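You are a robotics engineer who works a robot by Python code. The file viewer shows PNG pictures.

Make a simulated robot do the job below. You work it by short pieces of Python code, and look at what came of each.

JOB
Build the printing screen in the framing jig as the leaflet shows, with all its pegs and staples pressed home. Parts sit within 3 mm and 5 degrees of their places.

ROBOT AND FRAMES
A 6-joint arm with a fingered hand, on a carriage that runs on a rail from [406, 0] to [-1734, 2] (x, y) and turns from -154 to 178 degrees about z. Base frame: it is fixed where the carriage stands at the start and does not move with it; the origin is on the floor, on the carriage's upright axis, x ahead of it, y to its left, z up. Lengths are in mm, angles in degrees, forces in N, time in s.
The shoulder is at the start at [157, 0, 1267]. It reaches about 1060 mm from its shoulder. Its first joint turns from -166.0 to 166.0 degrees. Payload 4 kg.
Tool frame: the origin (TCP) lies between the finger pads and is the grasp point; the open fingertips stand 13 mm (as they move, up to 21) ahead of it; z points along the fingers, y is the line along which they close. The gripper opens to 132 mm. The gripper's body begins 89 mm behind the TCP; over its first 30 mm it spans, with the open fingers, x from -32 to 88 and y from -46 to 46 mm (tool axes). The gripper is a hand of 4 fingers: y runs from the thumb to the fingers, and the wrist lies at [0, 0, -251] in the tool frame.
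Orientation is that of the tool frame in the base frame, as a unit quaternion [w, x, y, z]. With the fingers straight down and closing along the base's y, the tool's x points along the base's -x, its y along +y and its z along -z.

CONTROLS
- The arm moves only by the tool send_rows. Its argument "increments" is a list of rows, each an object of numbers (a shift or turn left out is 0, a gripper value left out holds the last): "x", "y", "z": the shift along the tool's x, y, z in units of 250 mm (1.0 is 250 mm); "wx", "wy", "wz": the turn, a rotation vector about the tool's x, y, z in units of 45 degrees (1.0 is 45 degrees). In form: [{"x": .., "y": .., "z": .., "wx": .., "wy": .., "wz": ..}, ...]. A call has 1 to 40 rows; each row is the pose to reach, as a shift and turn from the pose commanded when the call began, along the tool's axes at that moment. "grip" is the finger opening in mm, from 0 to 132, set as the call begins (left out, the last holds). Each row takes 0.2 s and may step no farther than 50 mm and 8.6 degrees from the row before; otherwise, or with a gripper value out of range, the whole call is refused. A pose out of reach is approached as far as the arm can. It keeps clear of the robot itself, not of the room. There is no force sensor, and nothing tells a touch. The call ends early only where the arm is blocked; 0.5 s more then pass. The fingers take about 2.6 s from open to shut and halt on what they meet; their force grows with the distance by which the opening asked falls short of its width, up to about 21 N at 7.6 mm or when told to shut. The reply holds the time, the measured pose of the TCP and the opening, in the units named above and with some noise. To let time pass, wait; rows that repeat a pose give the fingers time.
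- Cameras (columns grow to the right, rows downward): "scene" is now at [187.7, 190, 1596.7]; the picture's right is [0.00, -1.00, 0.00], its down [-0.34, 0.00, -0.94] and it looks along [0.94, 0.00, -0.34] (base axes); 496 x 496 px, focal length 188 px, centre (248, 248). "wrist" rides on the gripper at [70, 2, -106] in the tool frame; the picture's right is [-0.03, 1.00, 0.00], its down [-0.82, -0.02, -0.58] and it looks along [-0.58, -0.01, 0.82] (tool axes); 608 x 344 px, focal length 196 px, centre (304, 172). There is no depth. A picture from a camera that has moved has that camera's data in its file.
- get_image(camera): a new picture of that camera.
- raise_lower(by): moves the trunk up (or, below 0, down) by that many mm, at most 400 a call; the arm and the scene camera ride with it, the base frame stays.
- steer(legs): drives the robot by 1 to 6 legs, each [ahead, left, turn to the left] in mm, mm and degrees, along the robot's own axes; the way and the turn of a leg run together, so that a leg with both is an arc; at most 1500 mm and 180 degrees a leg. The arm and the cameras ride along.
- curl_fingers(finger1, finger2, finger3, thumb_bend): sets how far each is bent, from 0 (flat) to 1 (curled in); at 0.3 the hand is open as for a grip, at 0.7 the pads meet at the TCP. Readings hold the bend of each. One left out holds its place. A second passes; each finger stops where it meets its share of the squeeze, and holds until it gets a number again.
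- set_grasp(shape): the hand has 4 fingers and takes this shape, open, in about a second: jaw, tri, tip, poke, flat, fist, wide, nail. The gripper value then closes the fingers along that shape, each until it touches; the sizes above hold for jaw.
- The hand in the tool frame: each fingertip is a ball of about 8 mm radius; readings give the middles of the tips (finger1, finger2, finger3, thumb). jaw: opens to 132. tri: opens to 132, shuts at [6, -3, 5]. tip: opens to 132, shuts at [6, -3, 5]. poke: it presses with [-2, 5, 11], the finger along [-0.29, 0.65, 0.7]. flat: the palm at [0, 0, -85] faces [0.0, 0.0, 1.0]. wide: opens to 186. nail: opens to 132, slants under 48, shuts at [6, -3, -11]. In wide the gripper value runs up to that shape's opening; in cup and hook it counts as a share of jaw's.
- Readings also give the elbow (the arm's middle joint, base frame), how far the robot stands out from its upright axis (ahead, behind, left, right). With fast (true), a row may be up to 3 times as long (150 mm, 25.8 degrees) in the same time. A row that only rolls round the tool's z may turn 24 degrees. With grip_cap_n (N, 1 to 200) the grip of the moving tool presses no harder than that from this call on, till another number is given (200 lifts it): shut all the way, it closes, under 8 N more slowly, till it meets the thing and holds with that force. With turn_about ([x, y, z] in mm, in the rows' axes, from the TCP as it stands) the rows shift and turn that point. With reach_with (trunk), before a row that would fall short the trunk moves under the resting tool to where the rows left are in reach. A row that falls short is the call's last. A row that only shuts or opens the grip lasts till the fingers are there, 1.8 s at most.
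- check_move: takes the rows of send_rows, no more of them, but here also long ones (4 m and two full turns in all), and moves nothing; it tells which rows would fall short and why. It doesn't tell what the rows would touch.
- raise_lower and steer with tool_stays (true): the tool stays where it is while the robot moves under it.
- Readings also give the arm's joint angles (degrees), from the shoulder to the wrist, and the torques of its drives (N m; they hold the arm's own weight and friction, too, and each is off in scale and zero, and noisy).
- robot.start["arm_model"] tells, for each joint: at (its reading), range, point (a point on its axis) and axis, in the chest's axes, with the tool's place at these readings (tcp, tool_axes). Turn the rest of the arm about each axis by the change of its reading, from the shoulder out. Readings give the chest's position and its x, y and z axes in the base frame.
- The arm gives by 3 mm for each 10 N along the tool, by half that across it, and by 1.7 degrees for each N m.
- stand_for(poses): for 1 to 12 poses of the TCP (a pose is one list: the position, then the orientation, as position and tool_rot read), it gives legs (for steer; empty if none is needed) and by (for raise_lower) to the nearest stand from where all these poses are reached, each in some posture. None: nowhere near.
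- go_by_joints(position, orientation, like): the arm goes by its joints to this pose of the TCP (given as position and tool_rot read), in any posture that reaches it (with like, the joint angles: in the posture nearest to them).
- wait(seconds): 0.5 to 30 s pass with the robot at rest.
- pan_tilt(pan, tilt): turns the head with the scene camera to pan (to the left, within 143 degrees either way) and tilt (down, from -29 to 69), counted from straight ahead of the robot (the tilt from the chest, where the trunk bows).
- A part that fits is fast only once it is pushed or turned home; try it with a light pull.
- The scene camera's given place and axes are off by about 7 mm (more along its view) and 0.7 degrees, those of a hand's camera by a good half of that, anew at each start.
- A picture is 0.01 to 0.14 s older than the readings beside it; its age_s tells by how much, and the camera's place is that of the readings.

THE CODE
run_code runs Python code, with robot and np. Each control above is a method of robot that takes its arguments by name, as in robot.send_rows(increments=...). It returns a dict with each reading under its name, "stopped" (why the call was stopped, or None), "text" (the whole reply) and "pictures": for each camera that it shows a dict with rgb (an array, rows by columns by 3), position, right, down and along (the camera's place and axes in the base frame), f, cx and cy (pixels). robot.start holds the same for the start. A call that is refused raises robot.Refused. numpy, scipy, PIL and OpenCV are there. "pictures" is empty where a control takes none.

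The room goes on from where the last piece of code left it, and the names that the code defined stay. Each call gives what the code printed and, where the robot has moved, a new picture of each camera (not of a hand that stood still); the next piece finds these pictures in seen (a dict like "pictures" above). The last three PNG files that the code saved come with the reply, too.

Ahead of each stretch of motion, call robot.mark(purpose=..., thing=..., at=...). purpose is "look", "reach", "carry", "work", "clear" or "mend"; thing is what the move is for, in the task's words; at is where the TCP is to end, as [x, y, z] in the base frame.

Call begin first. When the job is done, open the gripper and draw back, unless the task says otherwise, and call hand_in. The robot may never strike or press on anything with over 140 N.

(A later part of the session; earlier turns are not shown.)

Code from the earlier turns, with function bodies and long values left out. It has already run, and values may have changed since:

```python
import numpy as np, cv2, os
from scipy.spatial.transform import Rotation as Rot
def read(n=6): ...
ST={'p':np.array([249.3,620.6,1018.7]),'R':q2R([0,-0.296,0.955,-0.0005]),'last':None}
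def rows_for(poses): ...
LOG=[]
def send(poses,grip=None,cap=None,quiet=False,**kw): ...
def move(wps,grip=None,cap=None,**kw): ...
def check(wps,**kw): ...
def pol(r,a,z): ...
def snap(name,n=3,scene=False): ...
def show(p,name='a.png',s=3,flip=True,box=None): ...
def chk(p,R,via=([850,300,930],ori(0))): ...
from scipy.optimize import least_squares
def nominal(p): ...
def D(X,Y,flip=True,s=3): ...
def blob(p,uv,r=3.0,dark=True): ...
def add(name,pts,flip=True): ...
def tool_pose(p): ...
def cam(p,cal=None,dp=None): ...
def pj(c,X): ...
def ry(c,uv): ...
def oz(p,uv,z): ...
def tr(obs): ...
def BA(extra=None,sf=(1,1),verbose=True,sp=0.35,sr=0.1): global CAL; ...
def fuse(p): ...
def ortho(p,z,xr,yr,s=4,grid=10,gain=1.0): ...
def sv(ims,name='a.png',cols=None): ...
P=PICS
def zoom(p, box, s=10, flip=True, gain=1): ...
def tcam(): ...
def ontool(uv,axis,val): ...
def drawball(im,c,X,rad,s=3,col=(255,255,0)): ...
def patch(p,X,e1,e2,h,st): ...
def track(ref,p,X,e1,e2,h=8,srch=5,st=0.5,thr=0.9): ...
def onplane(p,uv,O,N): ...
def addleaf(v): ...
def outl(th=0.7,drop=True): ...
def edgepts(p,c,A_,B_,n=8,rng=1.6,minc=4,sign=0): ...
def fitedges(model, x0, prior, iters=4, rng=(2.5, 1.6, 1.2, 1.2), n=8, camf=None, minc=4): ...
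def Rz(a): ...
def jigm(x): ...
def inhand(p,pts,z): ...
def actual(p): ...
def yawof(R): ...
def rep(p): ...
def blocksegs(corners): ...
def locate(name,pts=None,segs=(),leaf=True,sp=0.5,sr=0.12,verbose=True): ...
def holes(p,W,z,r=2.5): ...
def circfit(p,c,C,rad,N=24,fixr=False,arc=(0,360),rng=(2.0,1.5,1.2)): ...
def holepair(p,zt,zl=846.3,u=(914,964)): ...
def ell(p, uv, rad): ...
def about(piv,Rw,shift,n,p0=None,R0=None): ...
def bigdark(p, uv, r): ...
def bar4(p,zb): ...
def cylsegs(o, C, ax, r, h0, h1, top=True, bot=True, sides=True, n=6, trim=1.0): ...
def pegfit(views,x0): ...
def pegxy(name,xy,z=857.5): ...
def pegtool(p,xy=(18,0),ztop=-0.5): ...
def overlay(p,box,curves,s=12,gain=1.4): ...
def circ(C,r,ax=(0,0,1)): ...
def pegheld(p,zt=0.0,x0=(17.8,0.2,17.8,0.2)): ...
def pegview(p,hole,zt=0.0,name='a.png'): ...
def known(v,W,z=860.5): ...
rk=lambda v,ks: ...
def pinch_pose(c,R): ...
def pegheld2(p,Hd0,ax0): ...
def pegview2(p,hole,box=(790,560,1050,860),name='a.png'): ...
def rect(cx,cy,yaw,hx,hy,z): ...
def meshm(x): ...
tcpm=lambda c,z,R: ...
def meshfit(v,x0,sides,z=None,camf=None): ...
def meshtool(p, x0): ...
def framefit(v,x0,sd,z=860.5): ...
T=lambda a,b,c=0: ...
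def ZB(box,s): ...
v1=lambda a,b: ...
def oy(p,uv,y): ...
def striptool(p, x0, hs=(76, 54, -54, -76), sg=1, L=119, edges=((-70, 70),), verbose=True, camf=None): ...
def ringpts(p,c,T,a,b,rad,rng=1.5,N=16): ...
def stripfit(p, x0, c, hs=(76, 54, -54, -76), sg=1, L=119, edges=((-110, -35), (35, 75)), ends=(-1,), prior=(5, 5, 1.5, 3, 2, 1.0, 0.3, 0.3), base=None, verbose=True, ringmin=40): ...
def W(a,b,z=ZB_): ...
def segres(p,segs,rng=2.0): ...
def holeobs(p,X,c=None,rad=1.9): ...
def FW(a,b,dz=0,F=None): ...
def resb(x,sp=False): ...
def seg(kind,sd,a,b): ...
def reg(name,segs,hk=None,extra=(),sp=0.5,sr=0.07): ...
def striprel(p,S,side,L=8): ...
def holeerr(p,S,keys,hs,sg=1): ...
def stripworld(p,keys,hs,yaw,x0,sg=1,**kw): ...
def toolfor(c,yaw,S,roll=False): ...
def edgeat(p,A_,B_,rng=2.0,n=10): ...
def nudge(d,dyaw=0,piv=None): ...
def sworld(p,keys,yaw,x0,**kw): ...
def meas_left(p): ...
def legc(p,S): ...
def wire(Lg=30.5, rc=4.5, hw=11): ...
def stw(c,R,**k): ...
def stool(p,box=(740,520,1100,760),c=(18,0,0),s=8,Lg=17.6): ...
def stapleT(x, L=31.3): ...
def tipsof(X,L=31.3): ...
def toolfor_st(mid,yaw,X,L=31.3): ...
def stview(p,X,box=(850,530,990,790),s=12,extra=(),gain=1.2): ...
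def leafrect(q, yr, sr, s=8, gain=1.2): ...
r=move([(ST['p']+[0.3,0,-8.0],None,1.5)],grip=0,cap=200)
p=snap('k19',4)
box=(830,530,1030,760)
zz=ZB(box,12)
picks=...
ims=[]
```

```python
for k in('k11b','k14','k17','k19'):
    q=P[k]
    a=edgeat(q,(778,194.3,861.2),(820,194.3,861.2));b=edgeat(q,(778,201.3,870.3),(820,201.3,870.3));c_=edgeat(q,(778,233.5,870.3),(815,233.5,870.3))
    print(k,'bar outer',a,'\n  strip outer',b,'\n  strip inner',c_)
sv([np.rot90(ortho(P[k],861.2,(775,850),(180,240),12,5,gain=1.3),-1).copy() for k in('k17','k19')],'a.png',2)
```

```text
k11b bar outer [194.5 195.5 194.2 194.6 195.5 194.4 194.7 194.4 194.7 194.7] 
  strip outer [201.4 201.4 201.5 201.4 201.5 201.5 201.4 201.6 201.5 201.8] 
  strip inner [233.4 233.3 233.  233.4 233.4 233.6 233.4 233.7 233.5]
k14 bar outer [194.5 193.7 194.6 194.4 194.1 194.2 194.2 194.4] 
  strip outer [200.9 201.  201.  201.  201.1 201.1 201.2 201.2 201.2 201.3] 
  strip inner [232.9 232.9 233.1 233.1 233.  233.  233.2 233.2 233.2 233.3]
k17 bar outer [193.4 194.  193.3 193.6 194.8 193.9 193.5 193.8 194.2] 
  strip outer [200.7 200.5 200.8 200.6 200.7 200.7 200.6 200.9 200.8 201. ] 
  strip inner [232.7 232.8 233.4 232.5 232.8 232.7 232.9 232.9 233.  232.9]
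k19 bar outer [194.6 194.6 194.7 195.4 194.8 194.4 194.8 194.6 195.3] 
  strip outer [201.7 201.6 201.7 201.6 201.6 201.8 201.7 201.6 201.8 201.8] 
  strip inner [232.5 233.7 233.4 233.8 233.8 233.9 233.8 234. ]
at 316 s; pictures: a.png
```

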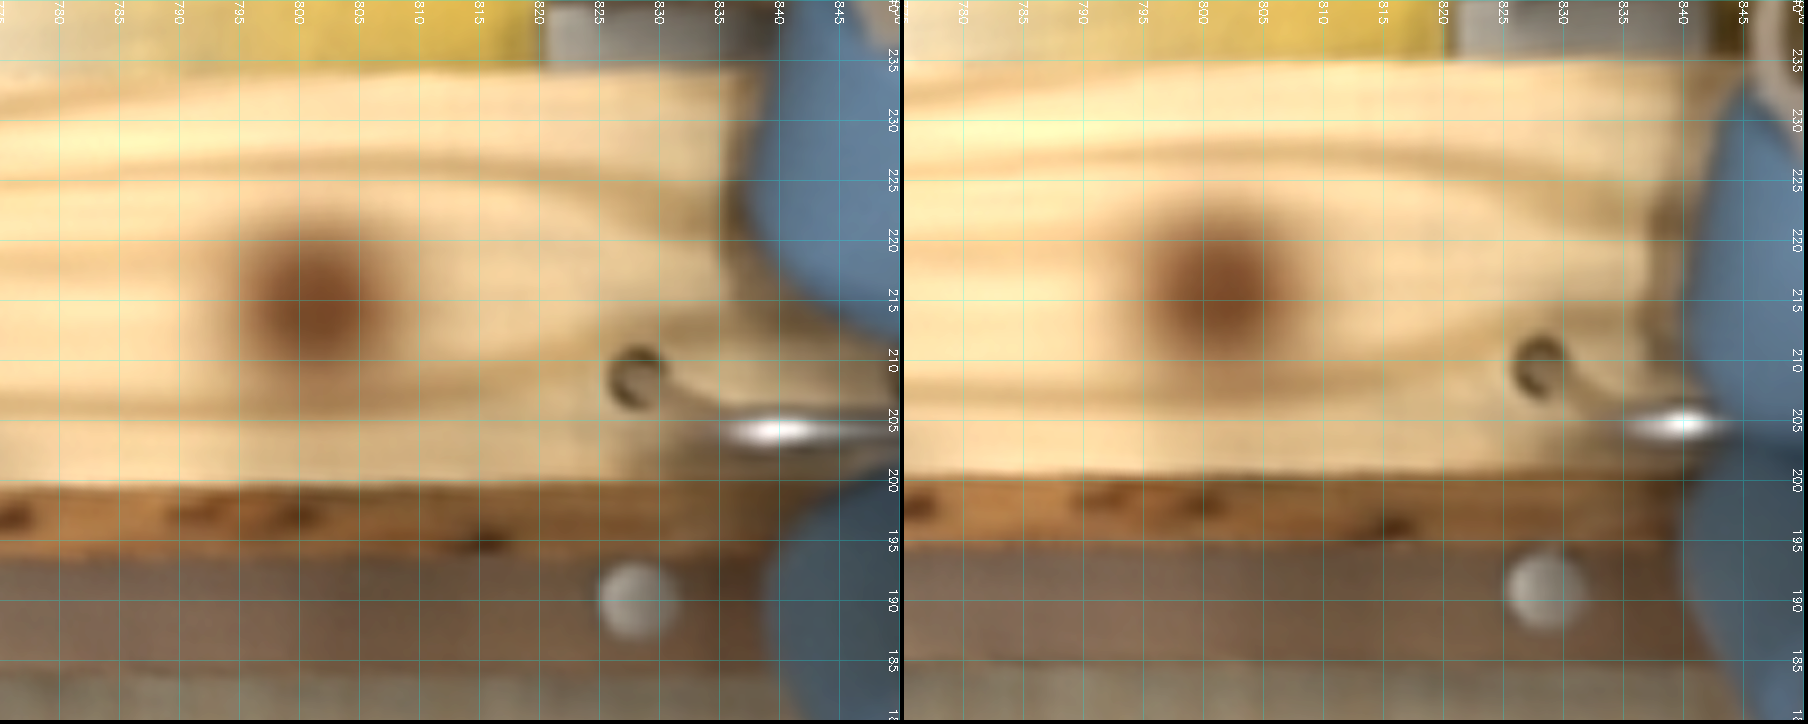

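```python
r=move([(ST['p']+[0,0.6,7.5],None,3),(ST['p']+[-0.3,1.9,7.5],None,1.5)]);print(r['fingertips'])
p=snap('k20',3); fuse(p); rep(p)
def stlean(p,hxy,ax=1,box=(830,530,1030,760),zc=892.5):
    # highlight of the near shoulder vs. the near hole
    c=cam(p);x,n,e=circfit(p,c,(hxy[0],hxy[1],870.3),2.3,fixr=True)
    u0,v0=D(1000,720);u1,v1=D(840,540);g=p['rgb'][int(v0):int(v1),int(u0):int(u1)].astype(float).min(2)
    g=cv2.GaussianBlur(g,(0,0),0.7);i,j=np.unravel_index(g.argmax(),g.shape);uv=blob(p,(int(u0)+j+.5,int(v0)+i+.5),2.5,dark=False)
    hl=oz(p,uv,zc);print('hole',x[:2],'highlight',hl[:2].round(2),'lean mm',round(hl[ax]-x[ax],2));return x[:2],hl
for k in('k17','k18','k19','k20'): stlean(P[k],(825.4,209.5))
sv([zoom(P['k19'],box,12,gain=1.3),zoom(p,box,12,gain=1.3)],'c.png',2)
```

```text
t 317.3 cmd [855.1 213.5 903.4] err [ 0.2 -0.4  2.2] rot err [-0.05  0.12 -0.07] w 0.1 stopped None
[[18.0, 3.4, 3.4], [-18.1, 5.2, 5.5], [-18.3, -5.5, 4.9], [17.1, -6.0, 3.7]]
actual [855.64 213.05 905.36] rot err [-0.03  0.18 -0.07] yaw 0.23 pos err [ 0.55 -0.45  1.98]
hole [825.55 209.05] highlight [828.21 207.14] lean mm -1.91
hole [824.89 209.78] highlight [827.45 209.07] lean mm -0.71
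hole [825.63 209.98] highlight [828.67 207.71] lean mm -2.27
hole [826.12 209.92] highlight [828.58 209.91] lean mm -0.01
at 317 s; pictures: scene, wrist, c.png
```

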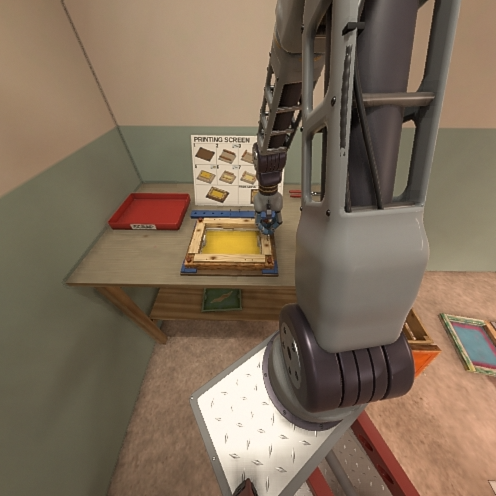

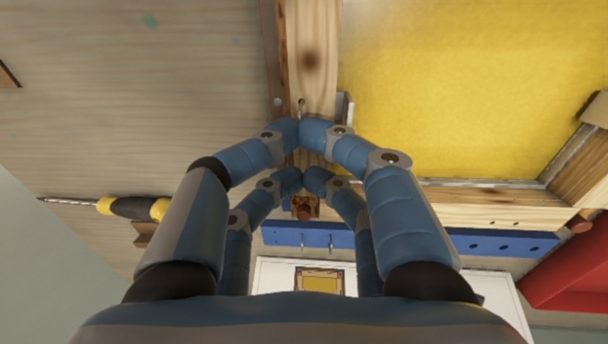

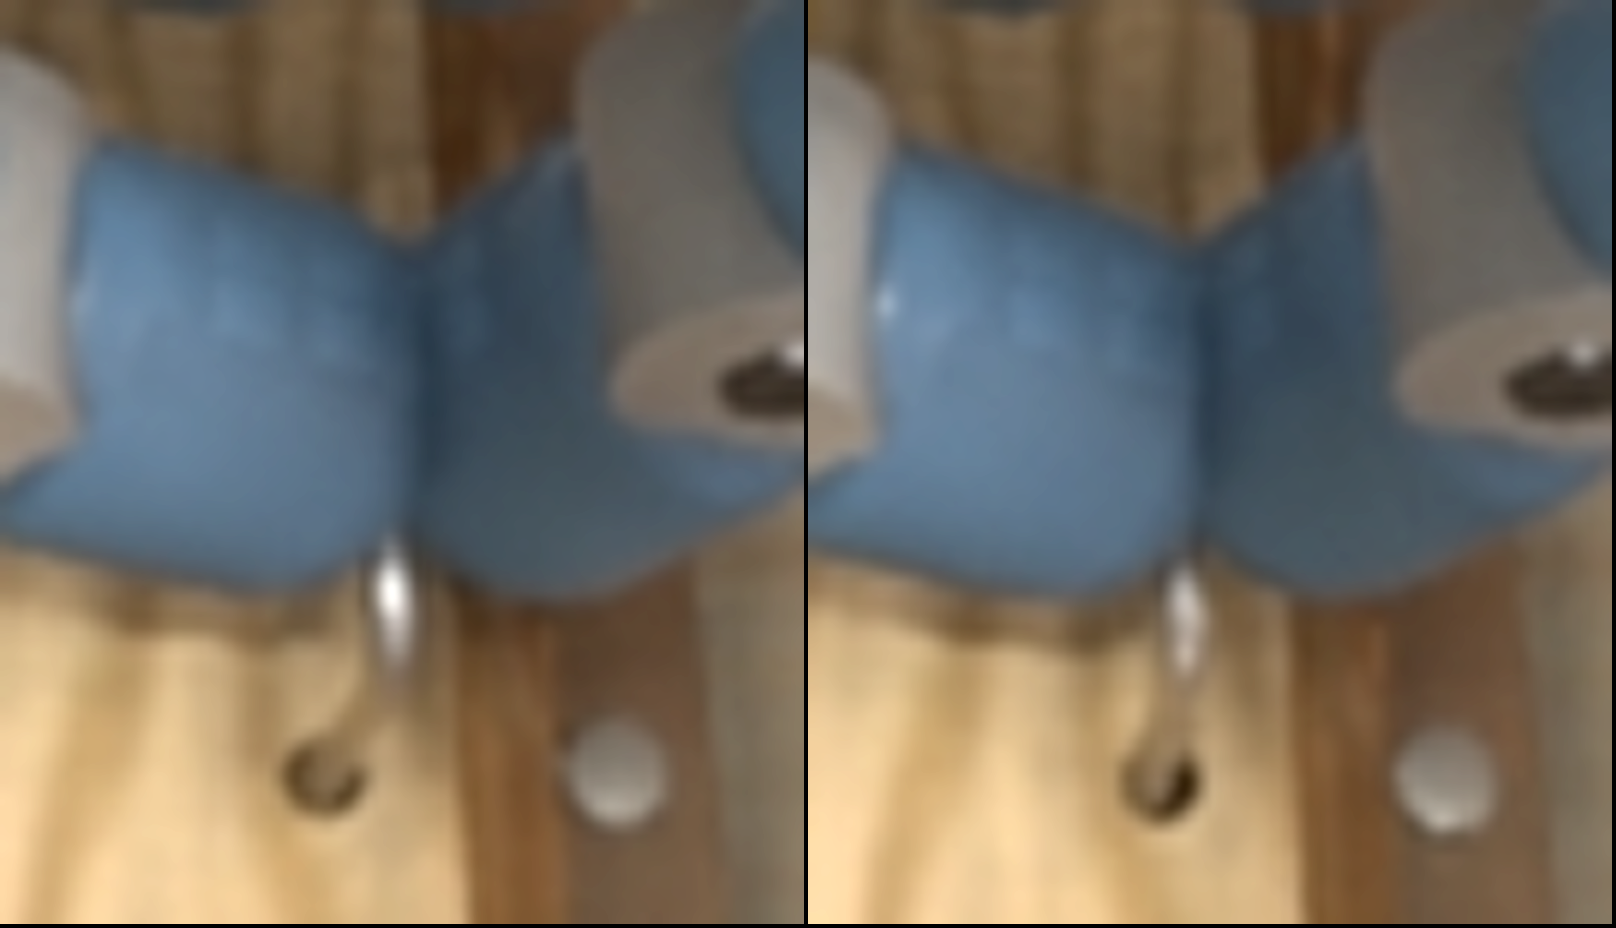

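```python
z0=ST['last']['position'][2]
for k in range(3):
    r=move([(ST['p']+[0,0.2,-3.8],None,2)]);print(r['position'],r['fingertips'],r['joint torques'][1])
    p=snap('k21',2); fuse(p);stlean(p,(826,209.9))
    if r['position'][2]<z0-4: break
rep(p)
sv([zoom(P['k20'],box,12,gain=1.3),zoom(p,box,12,gain=1.3)],'c.png',2)
```

```text
t 318.3 cmd [855.1 213.7 899.6] err [0.5 0.4 4.7] rot err [-0.05  0.24 -0.08] w 0.5 stopped None
[855.6, 214.1, 904.3] [[17.9, 2.0, 3.4], [-18.1, 5.2, 5.5], [-18.3, -5.5, 4.9], [17.1, -6.0, 3.7]] -16.39
hole [825.45 210.2 ] highlight [828.4  210.61] lean mm 0.41
t 319.3 cmd [855.1 213.9 895.8] err [-0.2  0.   7.4] rot err [-0.05  0.58  0.03] w 1.0 stopped None
[854.9, 213.9, 903.2] [[18.8, 1.5, 2.0], [-18.1, 5.2, 5.5], [-18.3, -5.5, 4.9], [18.7, -6.9, 4.5]] -12.03
hole [825.45 210.14] highlight [828.63 210.98] lean mm 0.84
t 320.6 cmd [855.1 214.1 892. ] err [-0.2 -1.2  3.7] rot err [-0.29  0.47  0.03] w 0.7 stopped None
[854.9, 212.9, 895.7] [[18.8, 0.3, 1.3], [-18.1, 5.2, 5.5], [-18.3, -5.5, 4.9], [17.1, -13.0, 7.0]] -23.07
hole [825.15 210.35] highlight [827.44 203.89] lean mm -6.46
actual [855.77 212.99 895.73] rot err [-0.23  0.48  0.02] yaw 0.32 pos err [ 0.68 -1.11  3.74]
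at 321 s; pictures: scene, wrist, c.png
```

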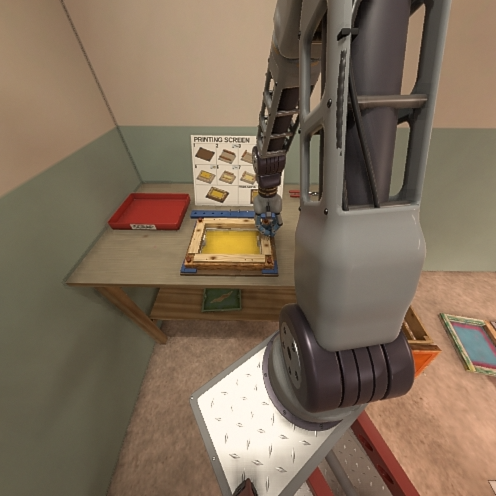

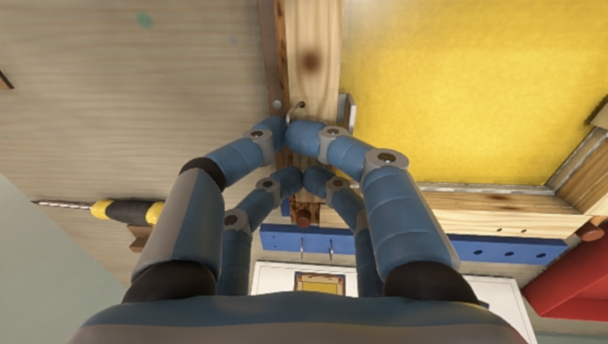

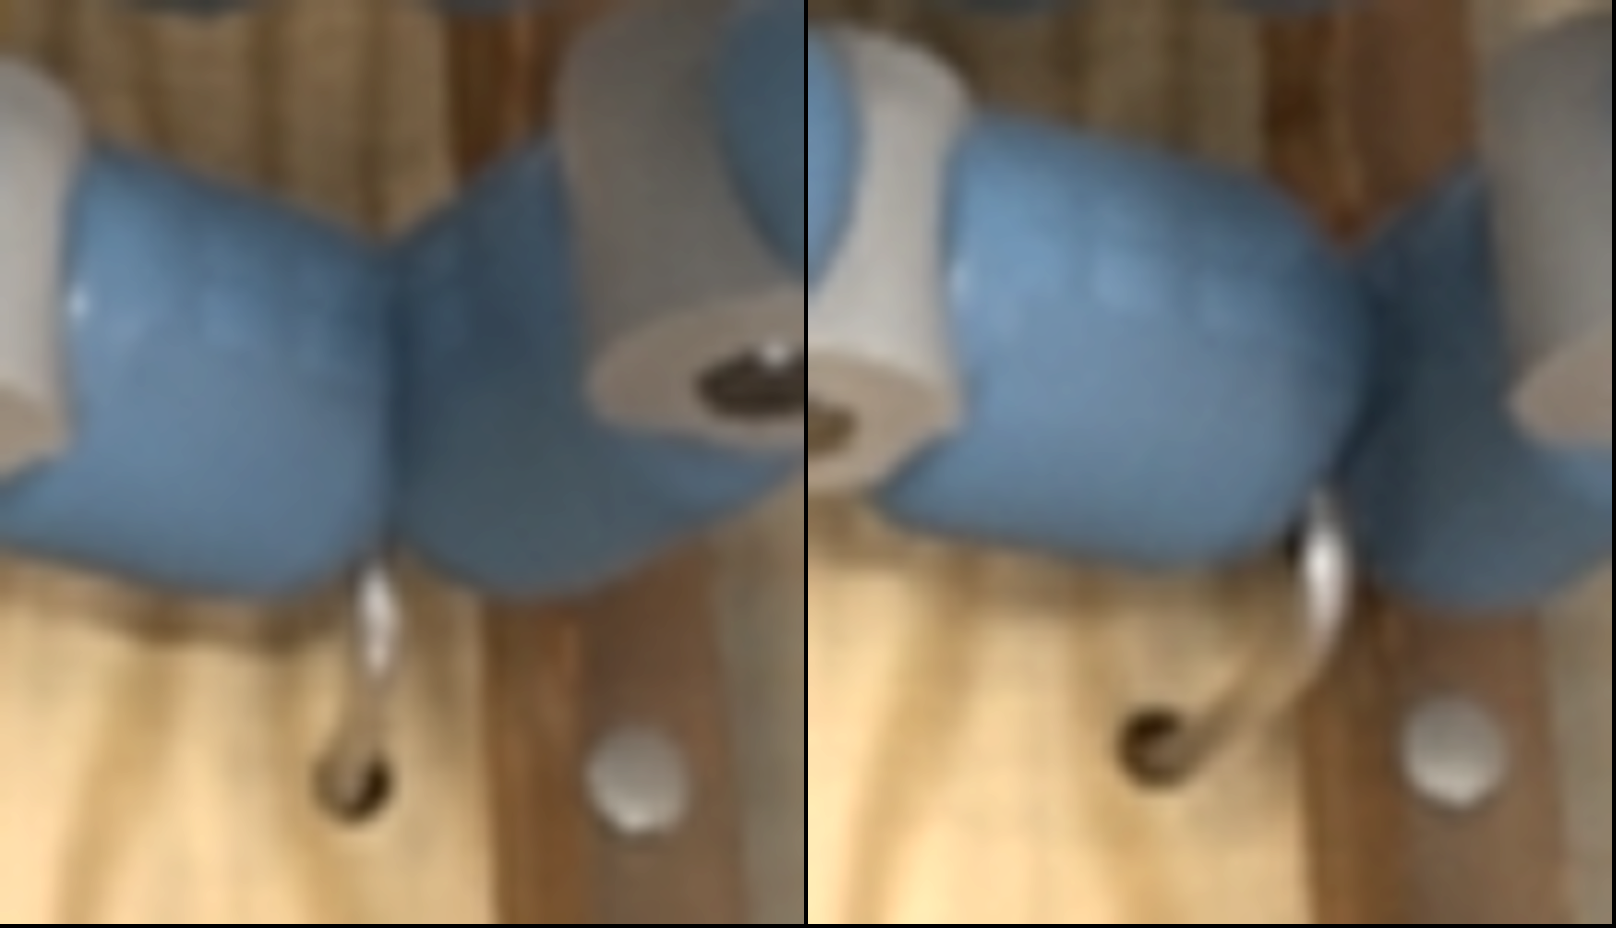

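```python
robot.mark(purpose='mend',thing='staple',at=[855.5,213,905])
r=move([((855.1,213.5,903.4),None,2.0)],grip=0,cap=200);print(r['position'],r['fingertips'],r['joint torques'][1])
p=snap('k22',3); fuse(p);rep(p);stlean(p,(825.5,210))
sv([zoom(P['k21'],box,12,gain=1.3),zoom(p,box,12,gain=1.3)],'c.png',2)
```

```text
t 322.6 cmd [855.1 213.5 903.4] err [-1.3 -1.  -1.2] rot err [-0.05  0.12 -0.07] w 0.1 stopped None
[853.8, 212.5, 902.2] [[18.4, 0.8, 1.7], [-17.3, 3.9, 3.4], [-18.0, -5.2, 4.2], [18.3, -5.3, 4.4]] -25.18
actual [854.33 212.81 902.33] rot err [-0.    0.08 -0.02] yaw 0.28 pos err [-0.77 -0.69 -1.07]
hole [824.55 209.2 ] highlight [836.16 209.64] lean mm 0.44
at 323 s; pictures: scene, wrist, c.png
```

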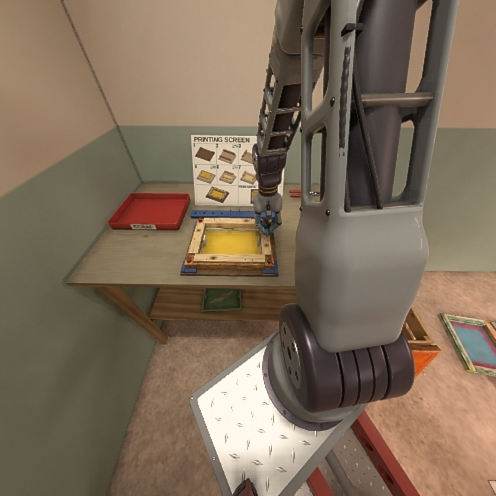

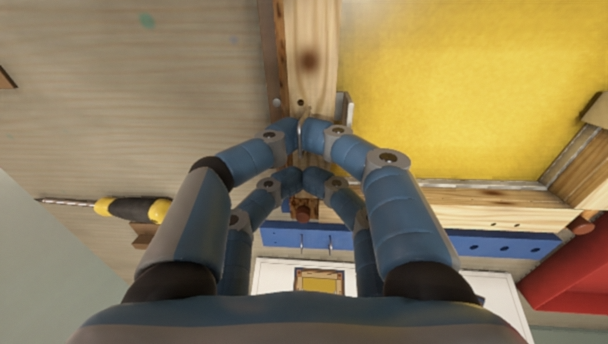

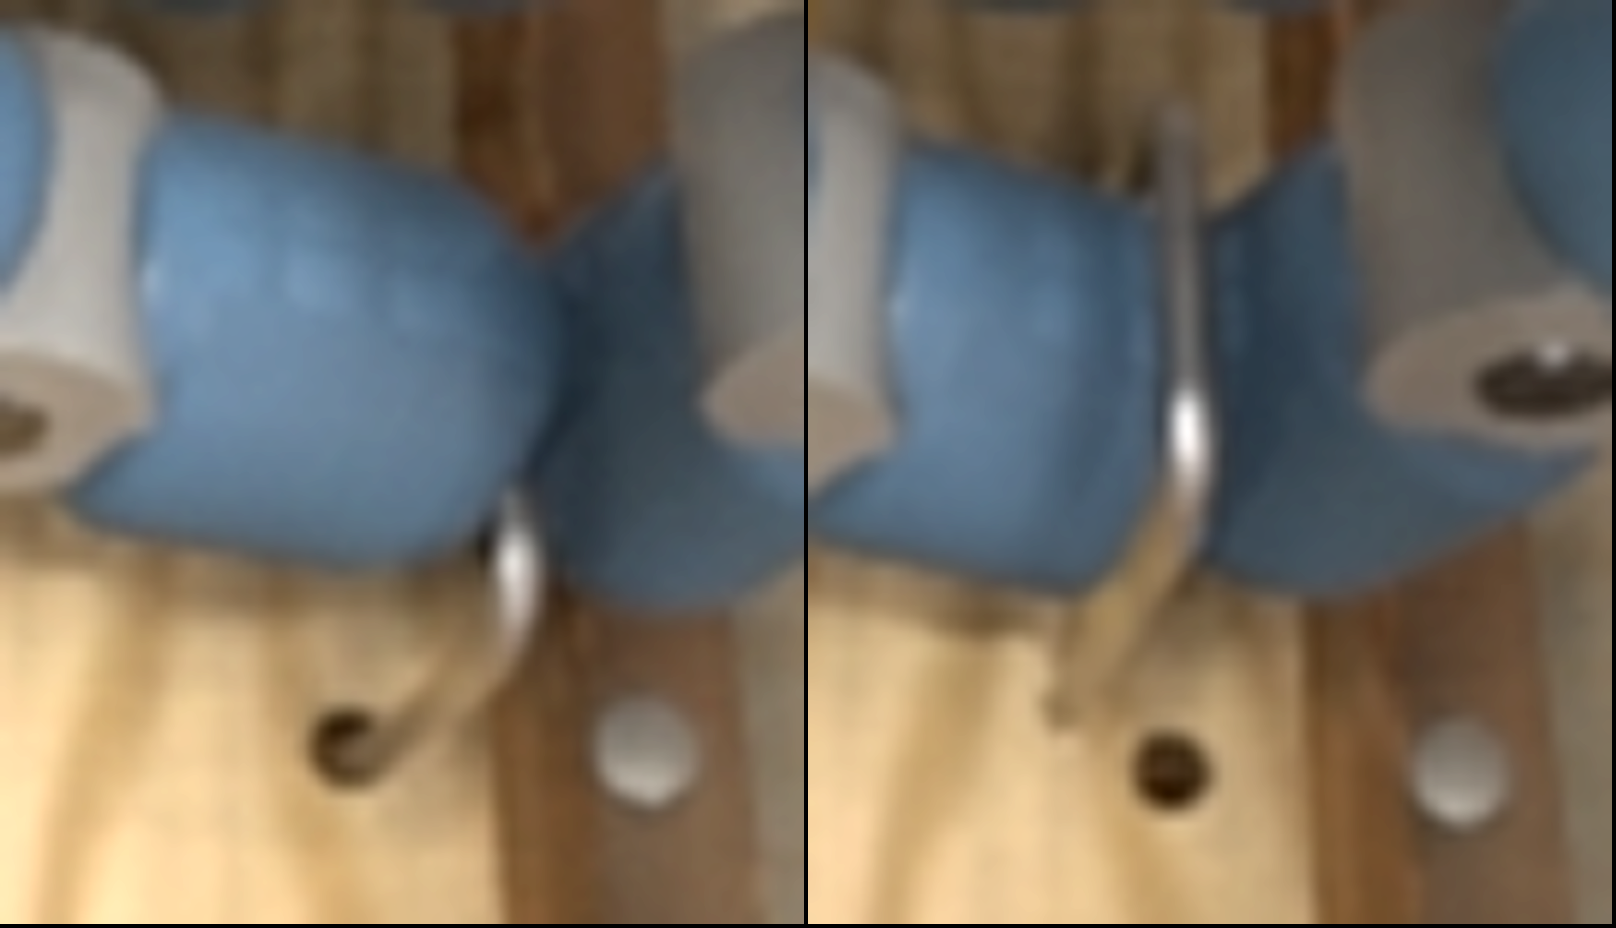

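```python
p=snap('k22',10);fuse(p)
ims=[]
for k in('k11b','k12','k13','k14','k15','k16','k17','k18','k19','k20','k21','k22'):
    q=P[k];uv=pj(cam(q),[825.3,209.7,870.3]);u,v=int(uv[0]),int(uv[1])
    im=cv2.resize(q['rgb'][v-7:v+14,u-10:u+10],None,fx=22,fy=22,interpolation=cv2.INTER_LANCZOS4)[::-1,::-1].astype(float)
    im=np.clip(255*(im/255)**0.8*1.1,0,255).astype(np.uint8).copy();cv2.putText(im,k,(5,25),0,0.8,(255,255,255),2);ims.append(im)
sv(ims,'a.png',4)
```

```text
at 323 s; pictures: a.png
```

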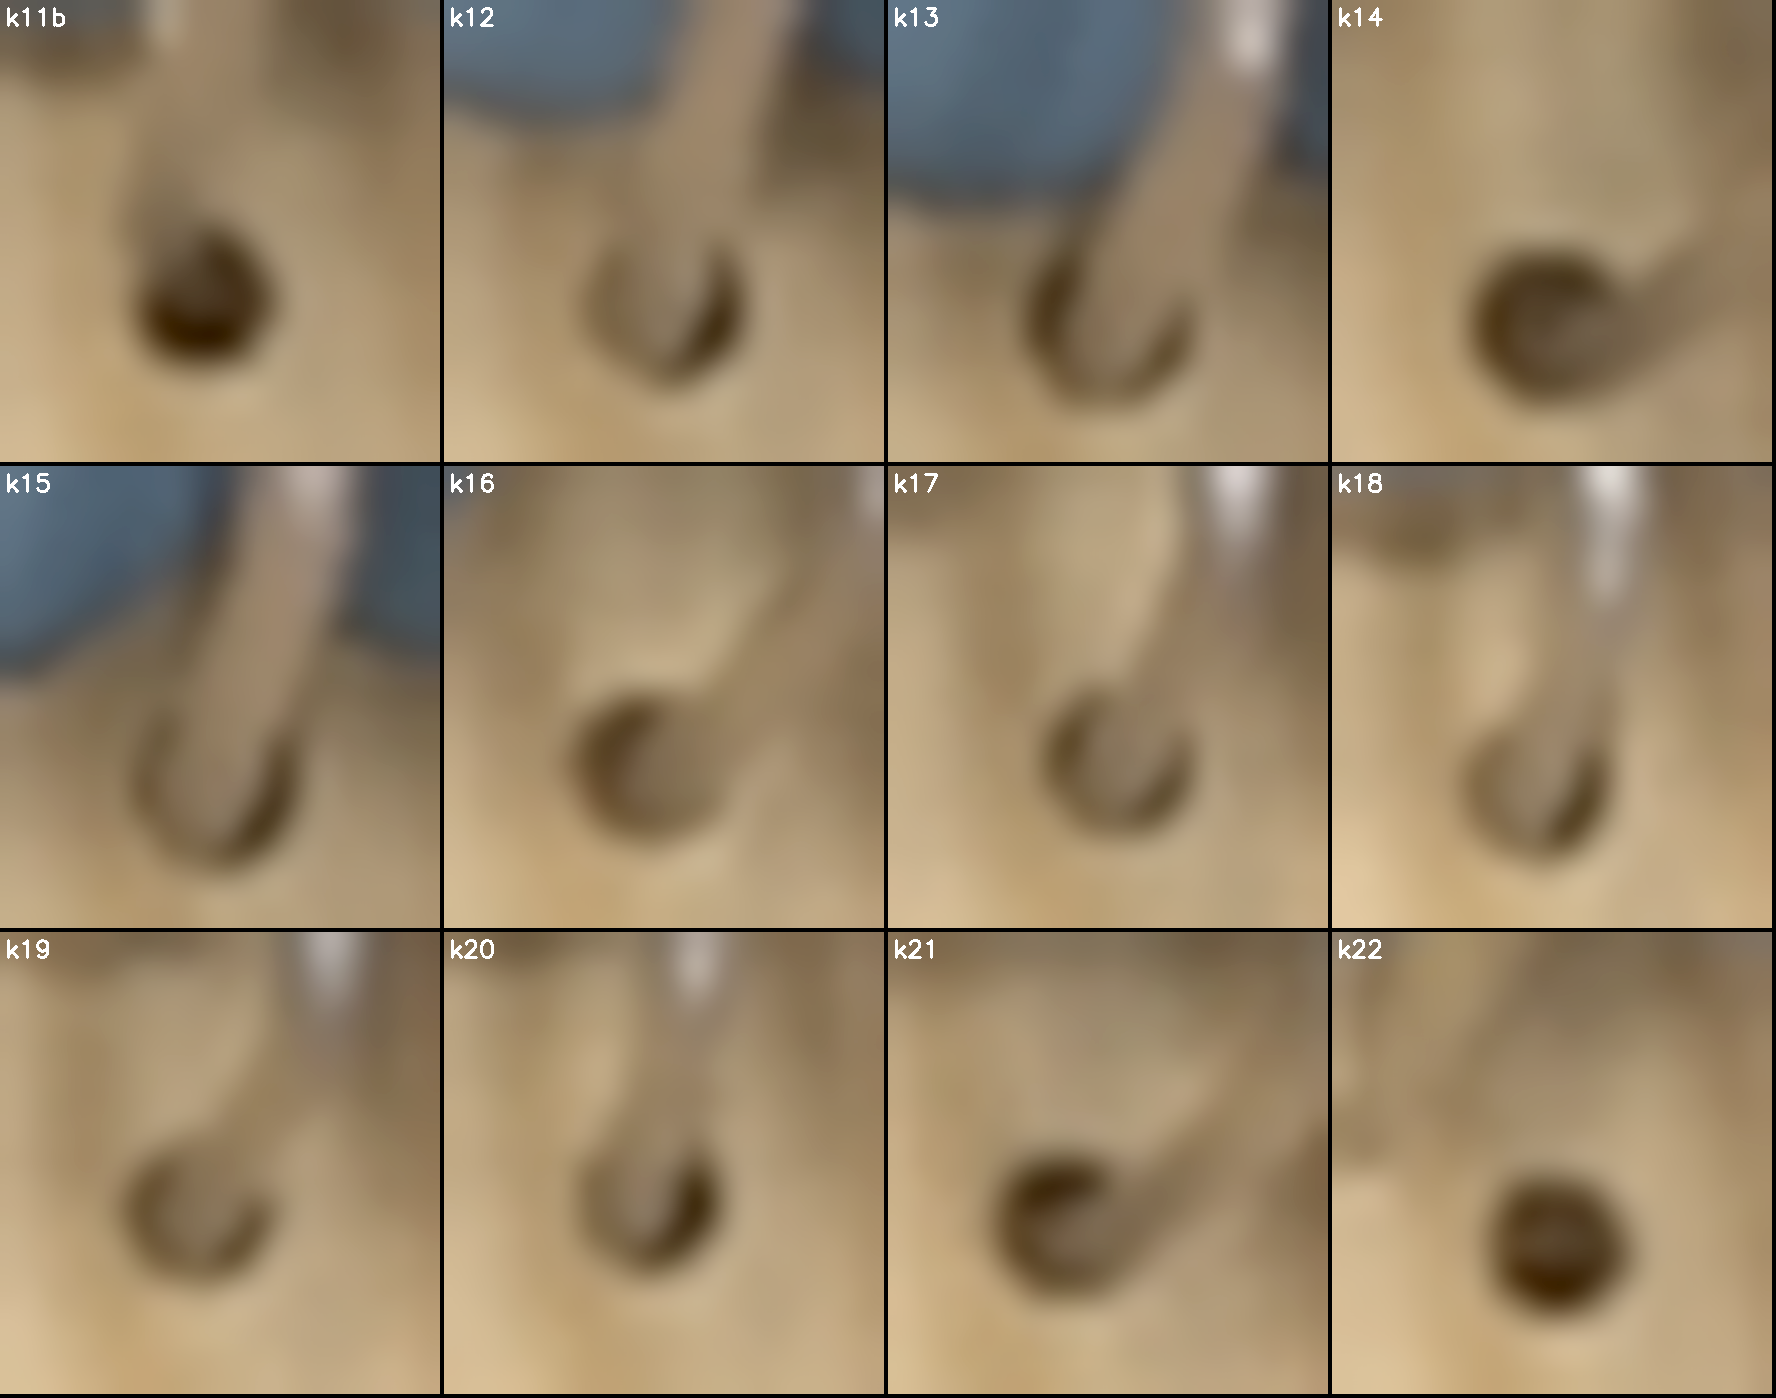

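```python
box=(830,530,1030,790);zz=ZB(box,12)
print([ontool(zz(*u),2,z).round(1).tolist() for u,z in(((365,125),-5),((380,435),-6),((255,705),23.5))])
X1=np.array([18.6,-2.0,-6.3,0.5,1.5,-13.5])
sv(stview(p,X1,box=box,gain=1.3),'a.png',2);print(tipsof(X1))
```

```text
[[8.1, -1.7, -5.0], [25.5, -1.9, -6.0], [28.5, 4.6, 23.5]]
(array([30.41515035,  5.33045844, 23.82236048]), array([ 8.42352661,  5.27821359, 24.42713778]))
at 323 s; pictures: a.png
```

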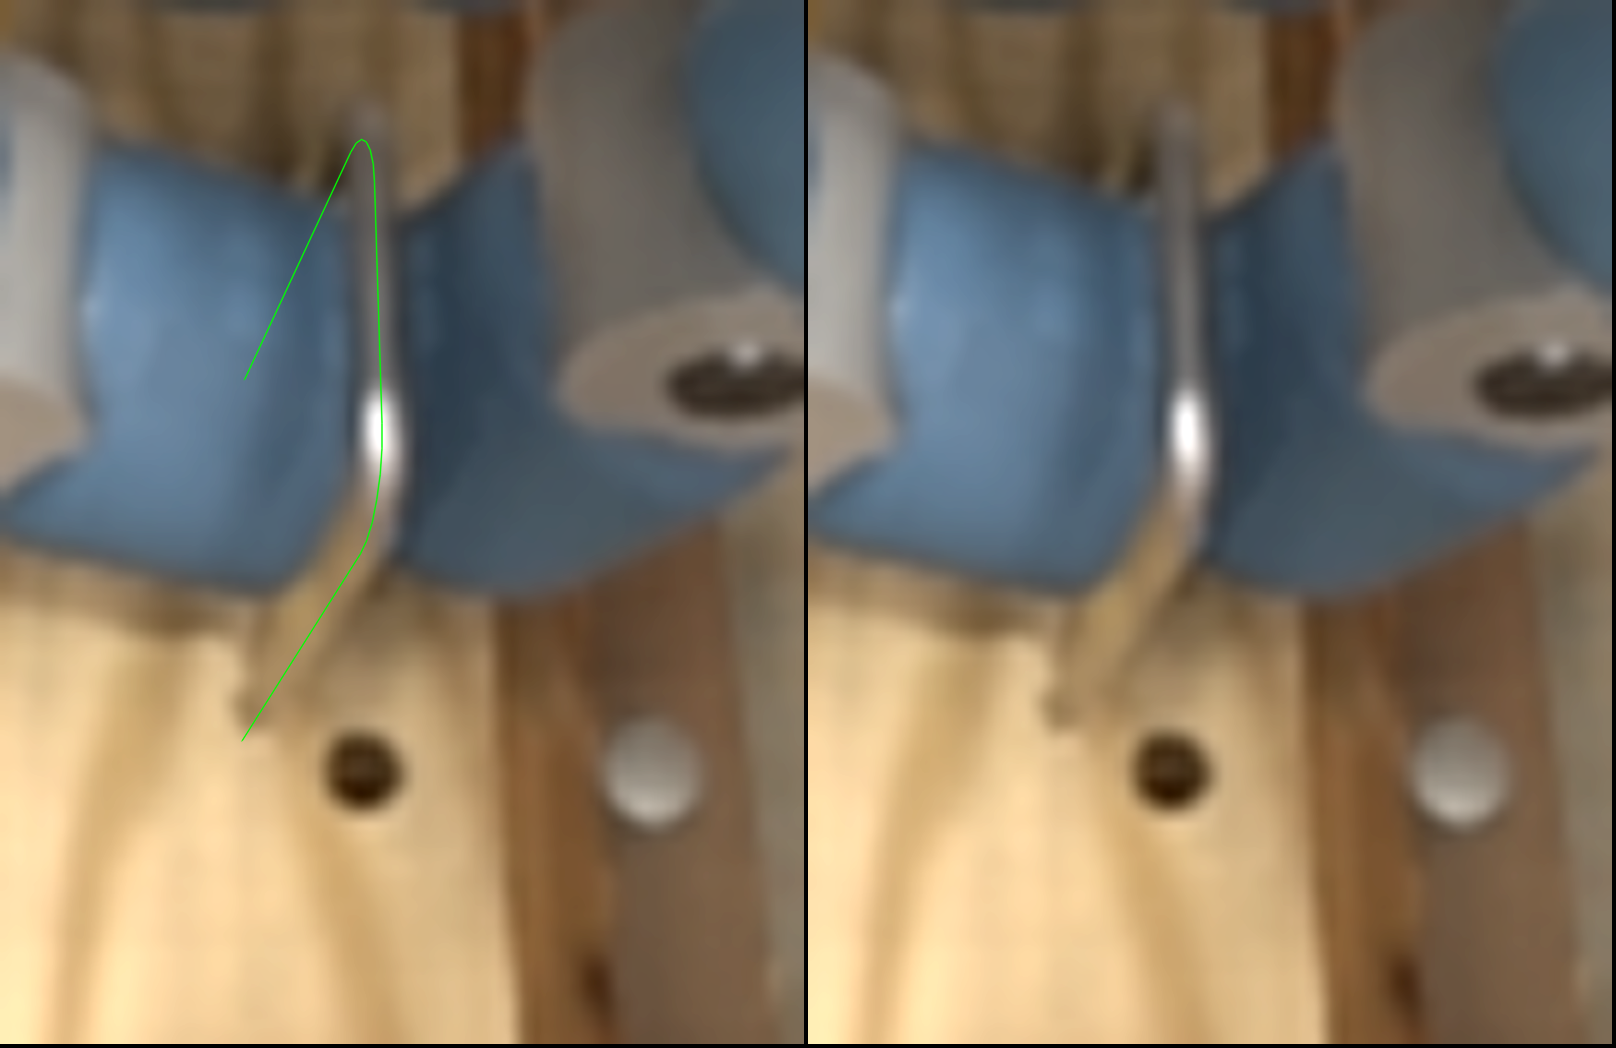

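```python
import inspect
p=snap('m0',5);fuse(p);rep(p)
X=np.array([18.4,-2.0,-6.3,0.5,-1,-12.5])
show(p,'a.png',3)
sv(stview(p,X,box=(830,530,1030,790),s=10),'b.png',2)
print(tipsof(X))
```

```text
actual [854.33 212.81 902.33] rot err [-0.    0.08 -0.02] yaw 0.28 pos err [-0.77 -0.69 -1.07]
(array([28.85164554,  4.90879435, 24.42005316]), array([ 6.85583381,  4.63826189, 24.0867686 ]))
at 323 s; pictures: a.png, b.png
```

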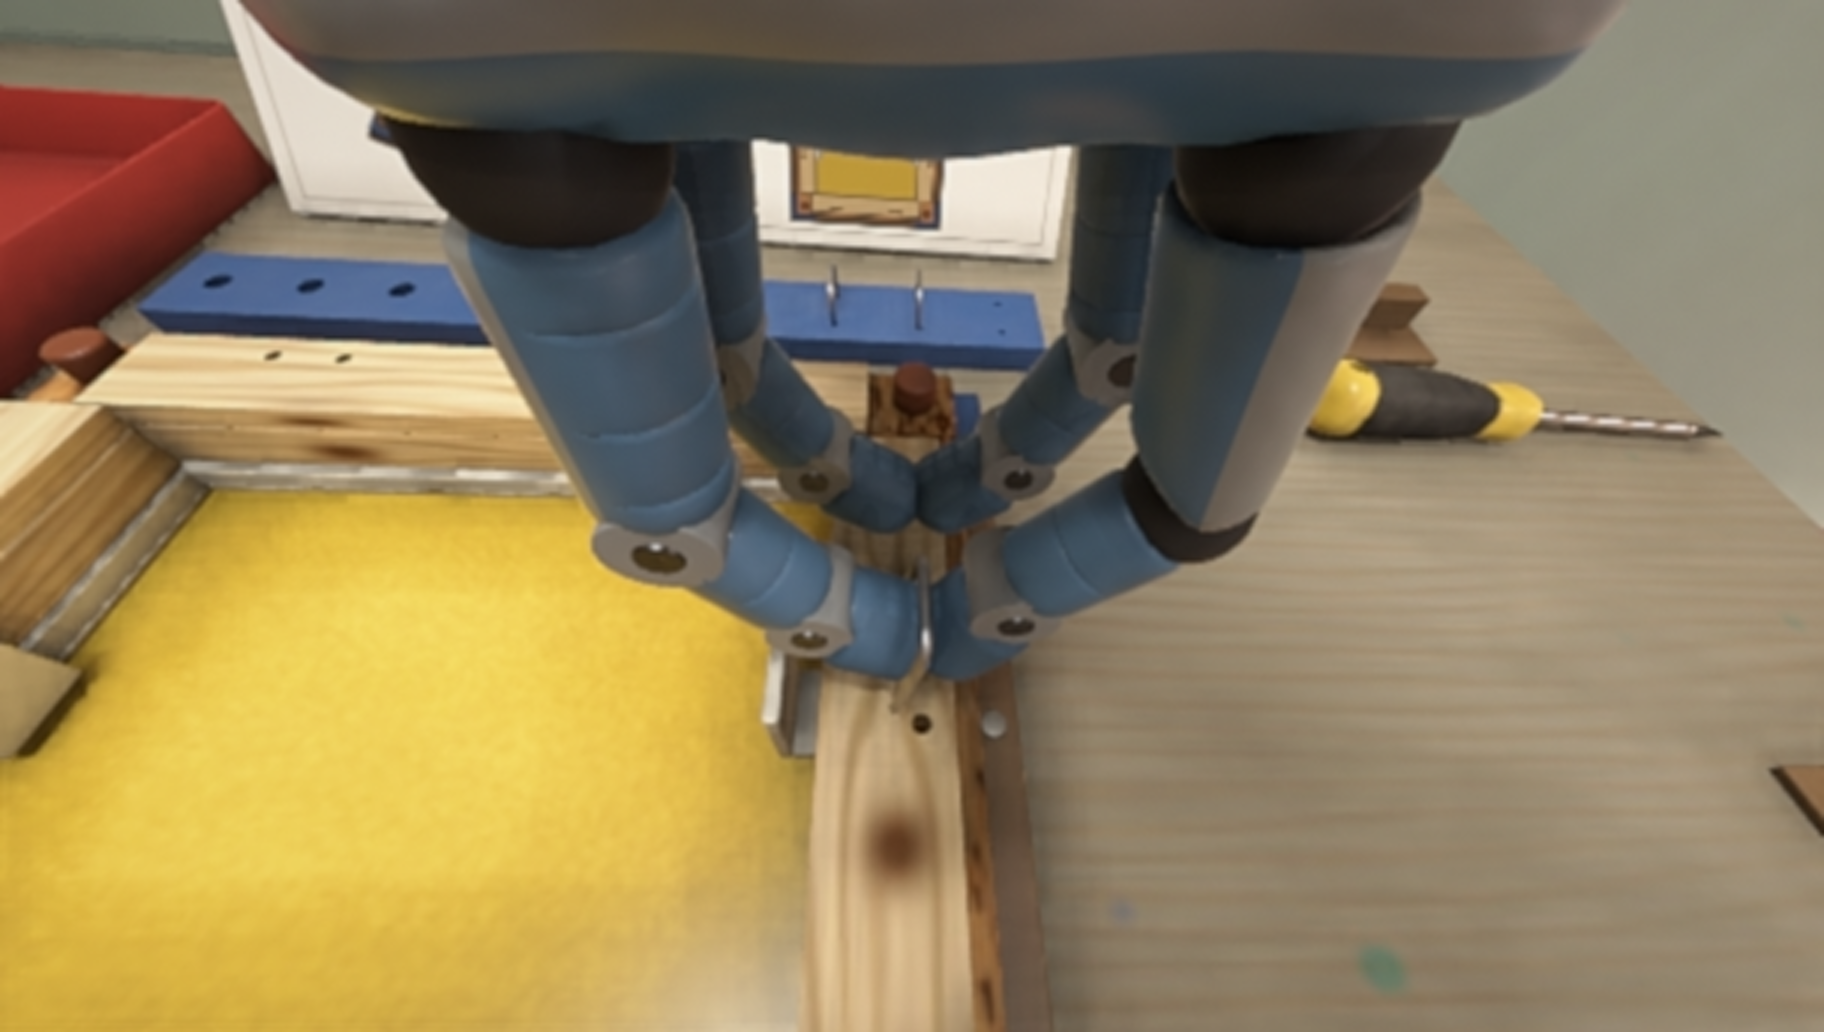

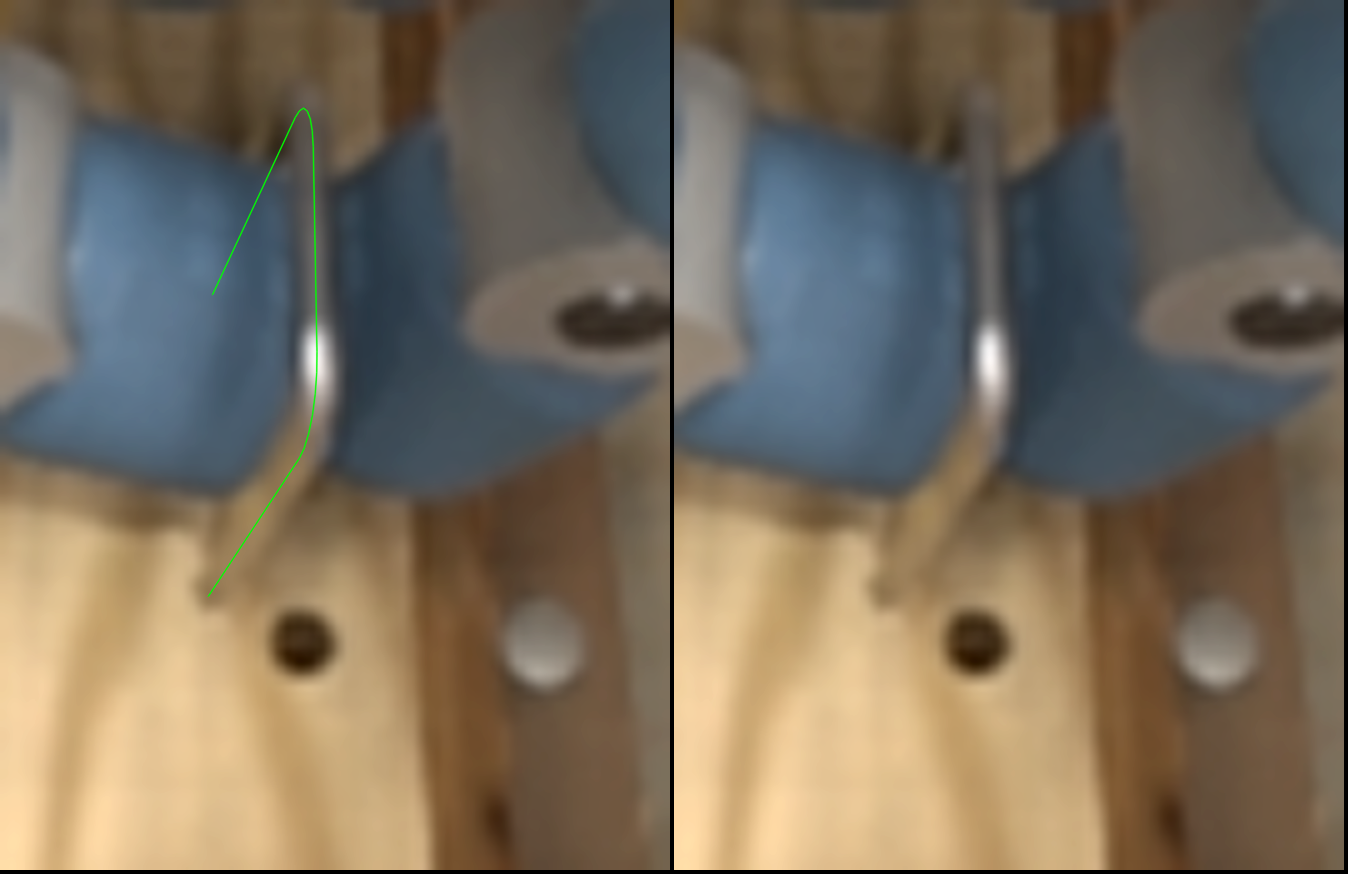

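```python
h=circfit(p,cam(p),(824.55,209.2,870.3),2.3,fixr=True);print(h)
t,R=actual(p);a,b=tipsof(X);print('tips now',(t+R.apply(a)).round(2),(t+R.apply(b)).round(2))
tt,RR=toolfor_st((836.0,209.3,873.3),0,X);print(tt,np.degrees((RR*ST['R'].inv()).as_rotvec()))
for f in [(18,8,5),(18,-8,5),(-18,8,5),(-18,-8,5)]: print((tt+RR.apply(f)).round(1))
# peg presses in the log
for i,l in enumerate(LOG):
    e=np.array(l[2])-l[0]
    if e[2]>3: print(i,l[0].round(1),e.round(1),l[5])
```

```text
(array([824.55, 209.21,   2.22]), 24, 0.11)
tips now [825.43 216.08 877.7 ] [847.43 215.94 878.01]
[854.27646264 210.04854115 897.69633435] [-9.00652709  0.93508975  0.27812337]
[836.1 216.6 891.4]
[836.3 201.  894.9]
[872.1 216.9 890.8]
[872.3 201.3 894.2]
11 [940.3 364.3 853. ] [ 0.9 -1.   4. ] [-1.49, -26.45, 0.52, -7.22, -0.28, -0.53, 0.23]
28 [805.3 210.6 857.3] [-0.3  0.5  4.7] [-1.18, -14.49, 0.41, -3.91, -0.12, -0.26, 0.17]
29 [805. 209. 857.] [0.1 0.4 5.7] [0.86, -14.4, 0.41, -1.31, -0.52, 0.2, 0.12]
51 [923.3 479.4 871. ] [ 0.  -0.5  6.3] [-0.99, -23.86, 0.63, -3.17, -0.28, 0.26, 0.11]
55 [923.3 479.2 880. ] [-0.5 -1.   7.2] [-5.44, -22.94, 0.28, -4.7, 0.33, -0.5, 0.09]
56 [923.3 479.4 874. ] [ 1.2 -0.8 13.7] [-5.23, -13.12, 0.45, -0.37, 0.29, -0.73, 0.07]
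57 [923.3 479.4 869. ] [ 0.9 -0.9 15.9] [-3.12, -4.05, 0.68, 3.45, 0.13, -0.97, 0.06]
68 [749.3 209.7 874. ] [-0.7 -0.4 11. ] [-1.78, -2.41, 0.57, 2.27, -0.2, -0.55, 0.26]
75 [949.9 200.2 885.8] [-0.6 -0.7  3.7] [-1.87, -22.13, 0.65, -4.17, -0.03, -0.52, 0.11]
79 [960.2 206.2 875. ] [-1.3 -0.4 12.6] [-1.53, -11.84, 0.34, -1.91, -0.23, -1.16, 0.17]
80 [960.2 206.2 869.5] [-0.4 -0.3 16.6] [-1.75, -3.66, 0.58, 2.17, -0.13, -1.88, 0.19]
91 [749.5 479.  872. ] [-2.8  0.5 13.9] [0.11, -3.68, 0.6, 2.02, -0.56, -1.49, 0.15]
163 [855.4 211.6 895.9] [-0.5 -0.5  7.1] [-2.67, -14.55, 0.59, -4.59, 0.04, -1.08, 0.18]
165 [855.1 213.7 899.6] [0.5 0.4 4.7] [-2.22, -16.39, 0.46, -3.06, -0.24, -0.33, 0.22]
166 [855.1 213.9 895.8] [-0.2  0.   7.4] [-1.84, -12.03, 0.7, -1.84, -0.14, -0.55, 0.21]
167 [855.1 214.1 892. ] [-0.2 -1.2  3.7] [-3.1, -23.07, 0.41, -6.91, -0.14, 0.23, 0.17]
at 323 s; pictures: none, as the robot has not moved
```

```python
tt,RR=toolfor_st((835.55,209.2,873.3),0,X);tt=tt+[0.7,0.5,1.0]
robot.mark(purpose='mend',thing='staple',at=[float(v) for v in tt])
move([(tt,RR,4)],w=4)
p=snap('m1',5);fuse(p);rep(p)
h=circfit(p,cam(p),(824.55,209.2,870.3),2.3,fixr=True);print(h)
t,R=actual(p);a,b=tipsof(X);print('tips now',(t+R.apply(a)).round(2),(t+R.apply(b)).round(2))
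sv(stview(p,X,box=(830,530,1030,790),s=10),'b.png',2)
```

```text
t 323.8 cmd [854.5 210.4 898.7] err [-1.2 -0.8 -0.9] rot err [0.1  0.11 0.18] w 0.1 stopped None
actual [853.89 209.56 898.41] rot err [0.08 0.02 0.13] yaw 0.63 pos err [-0.64 -0.89 -0.29]
(array([825.14, 209.27,   2.3 ]), 22, 0.08)
tips now [824.6  208.78 874.02] [846.6  208.83 874.02]
at 324 s; pictures: scene, wrist, b.png
```

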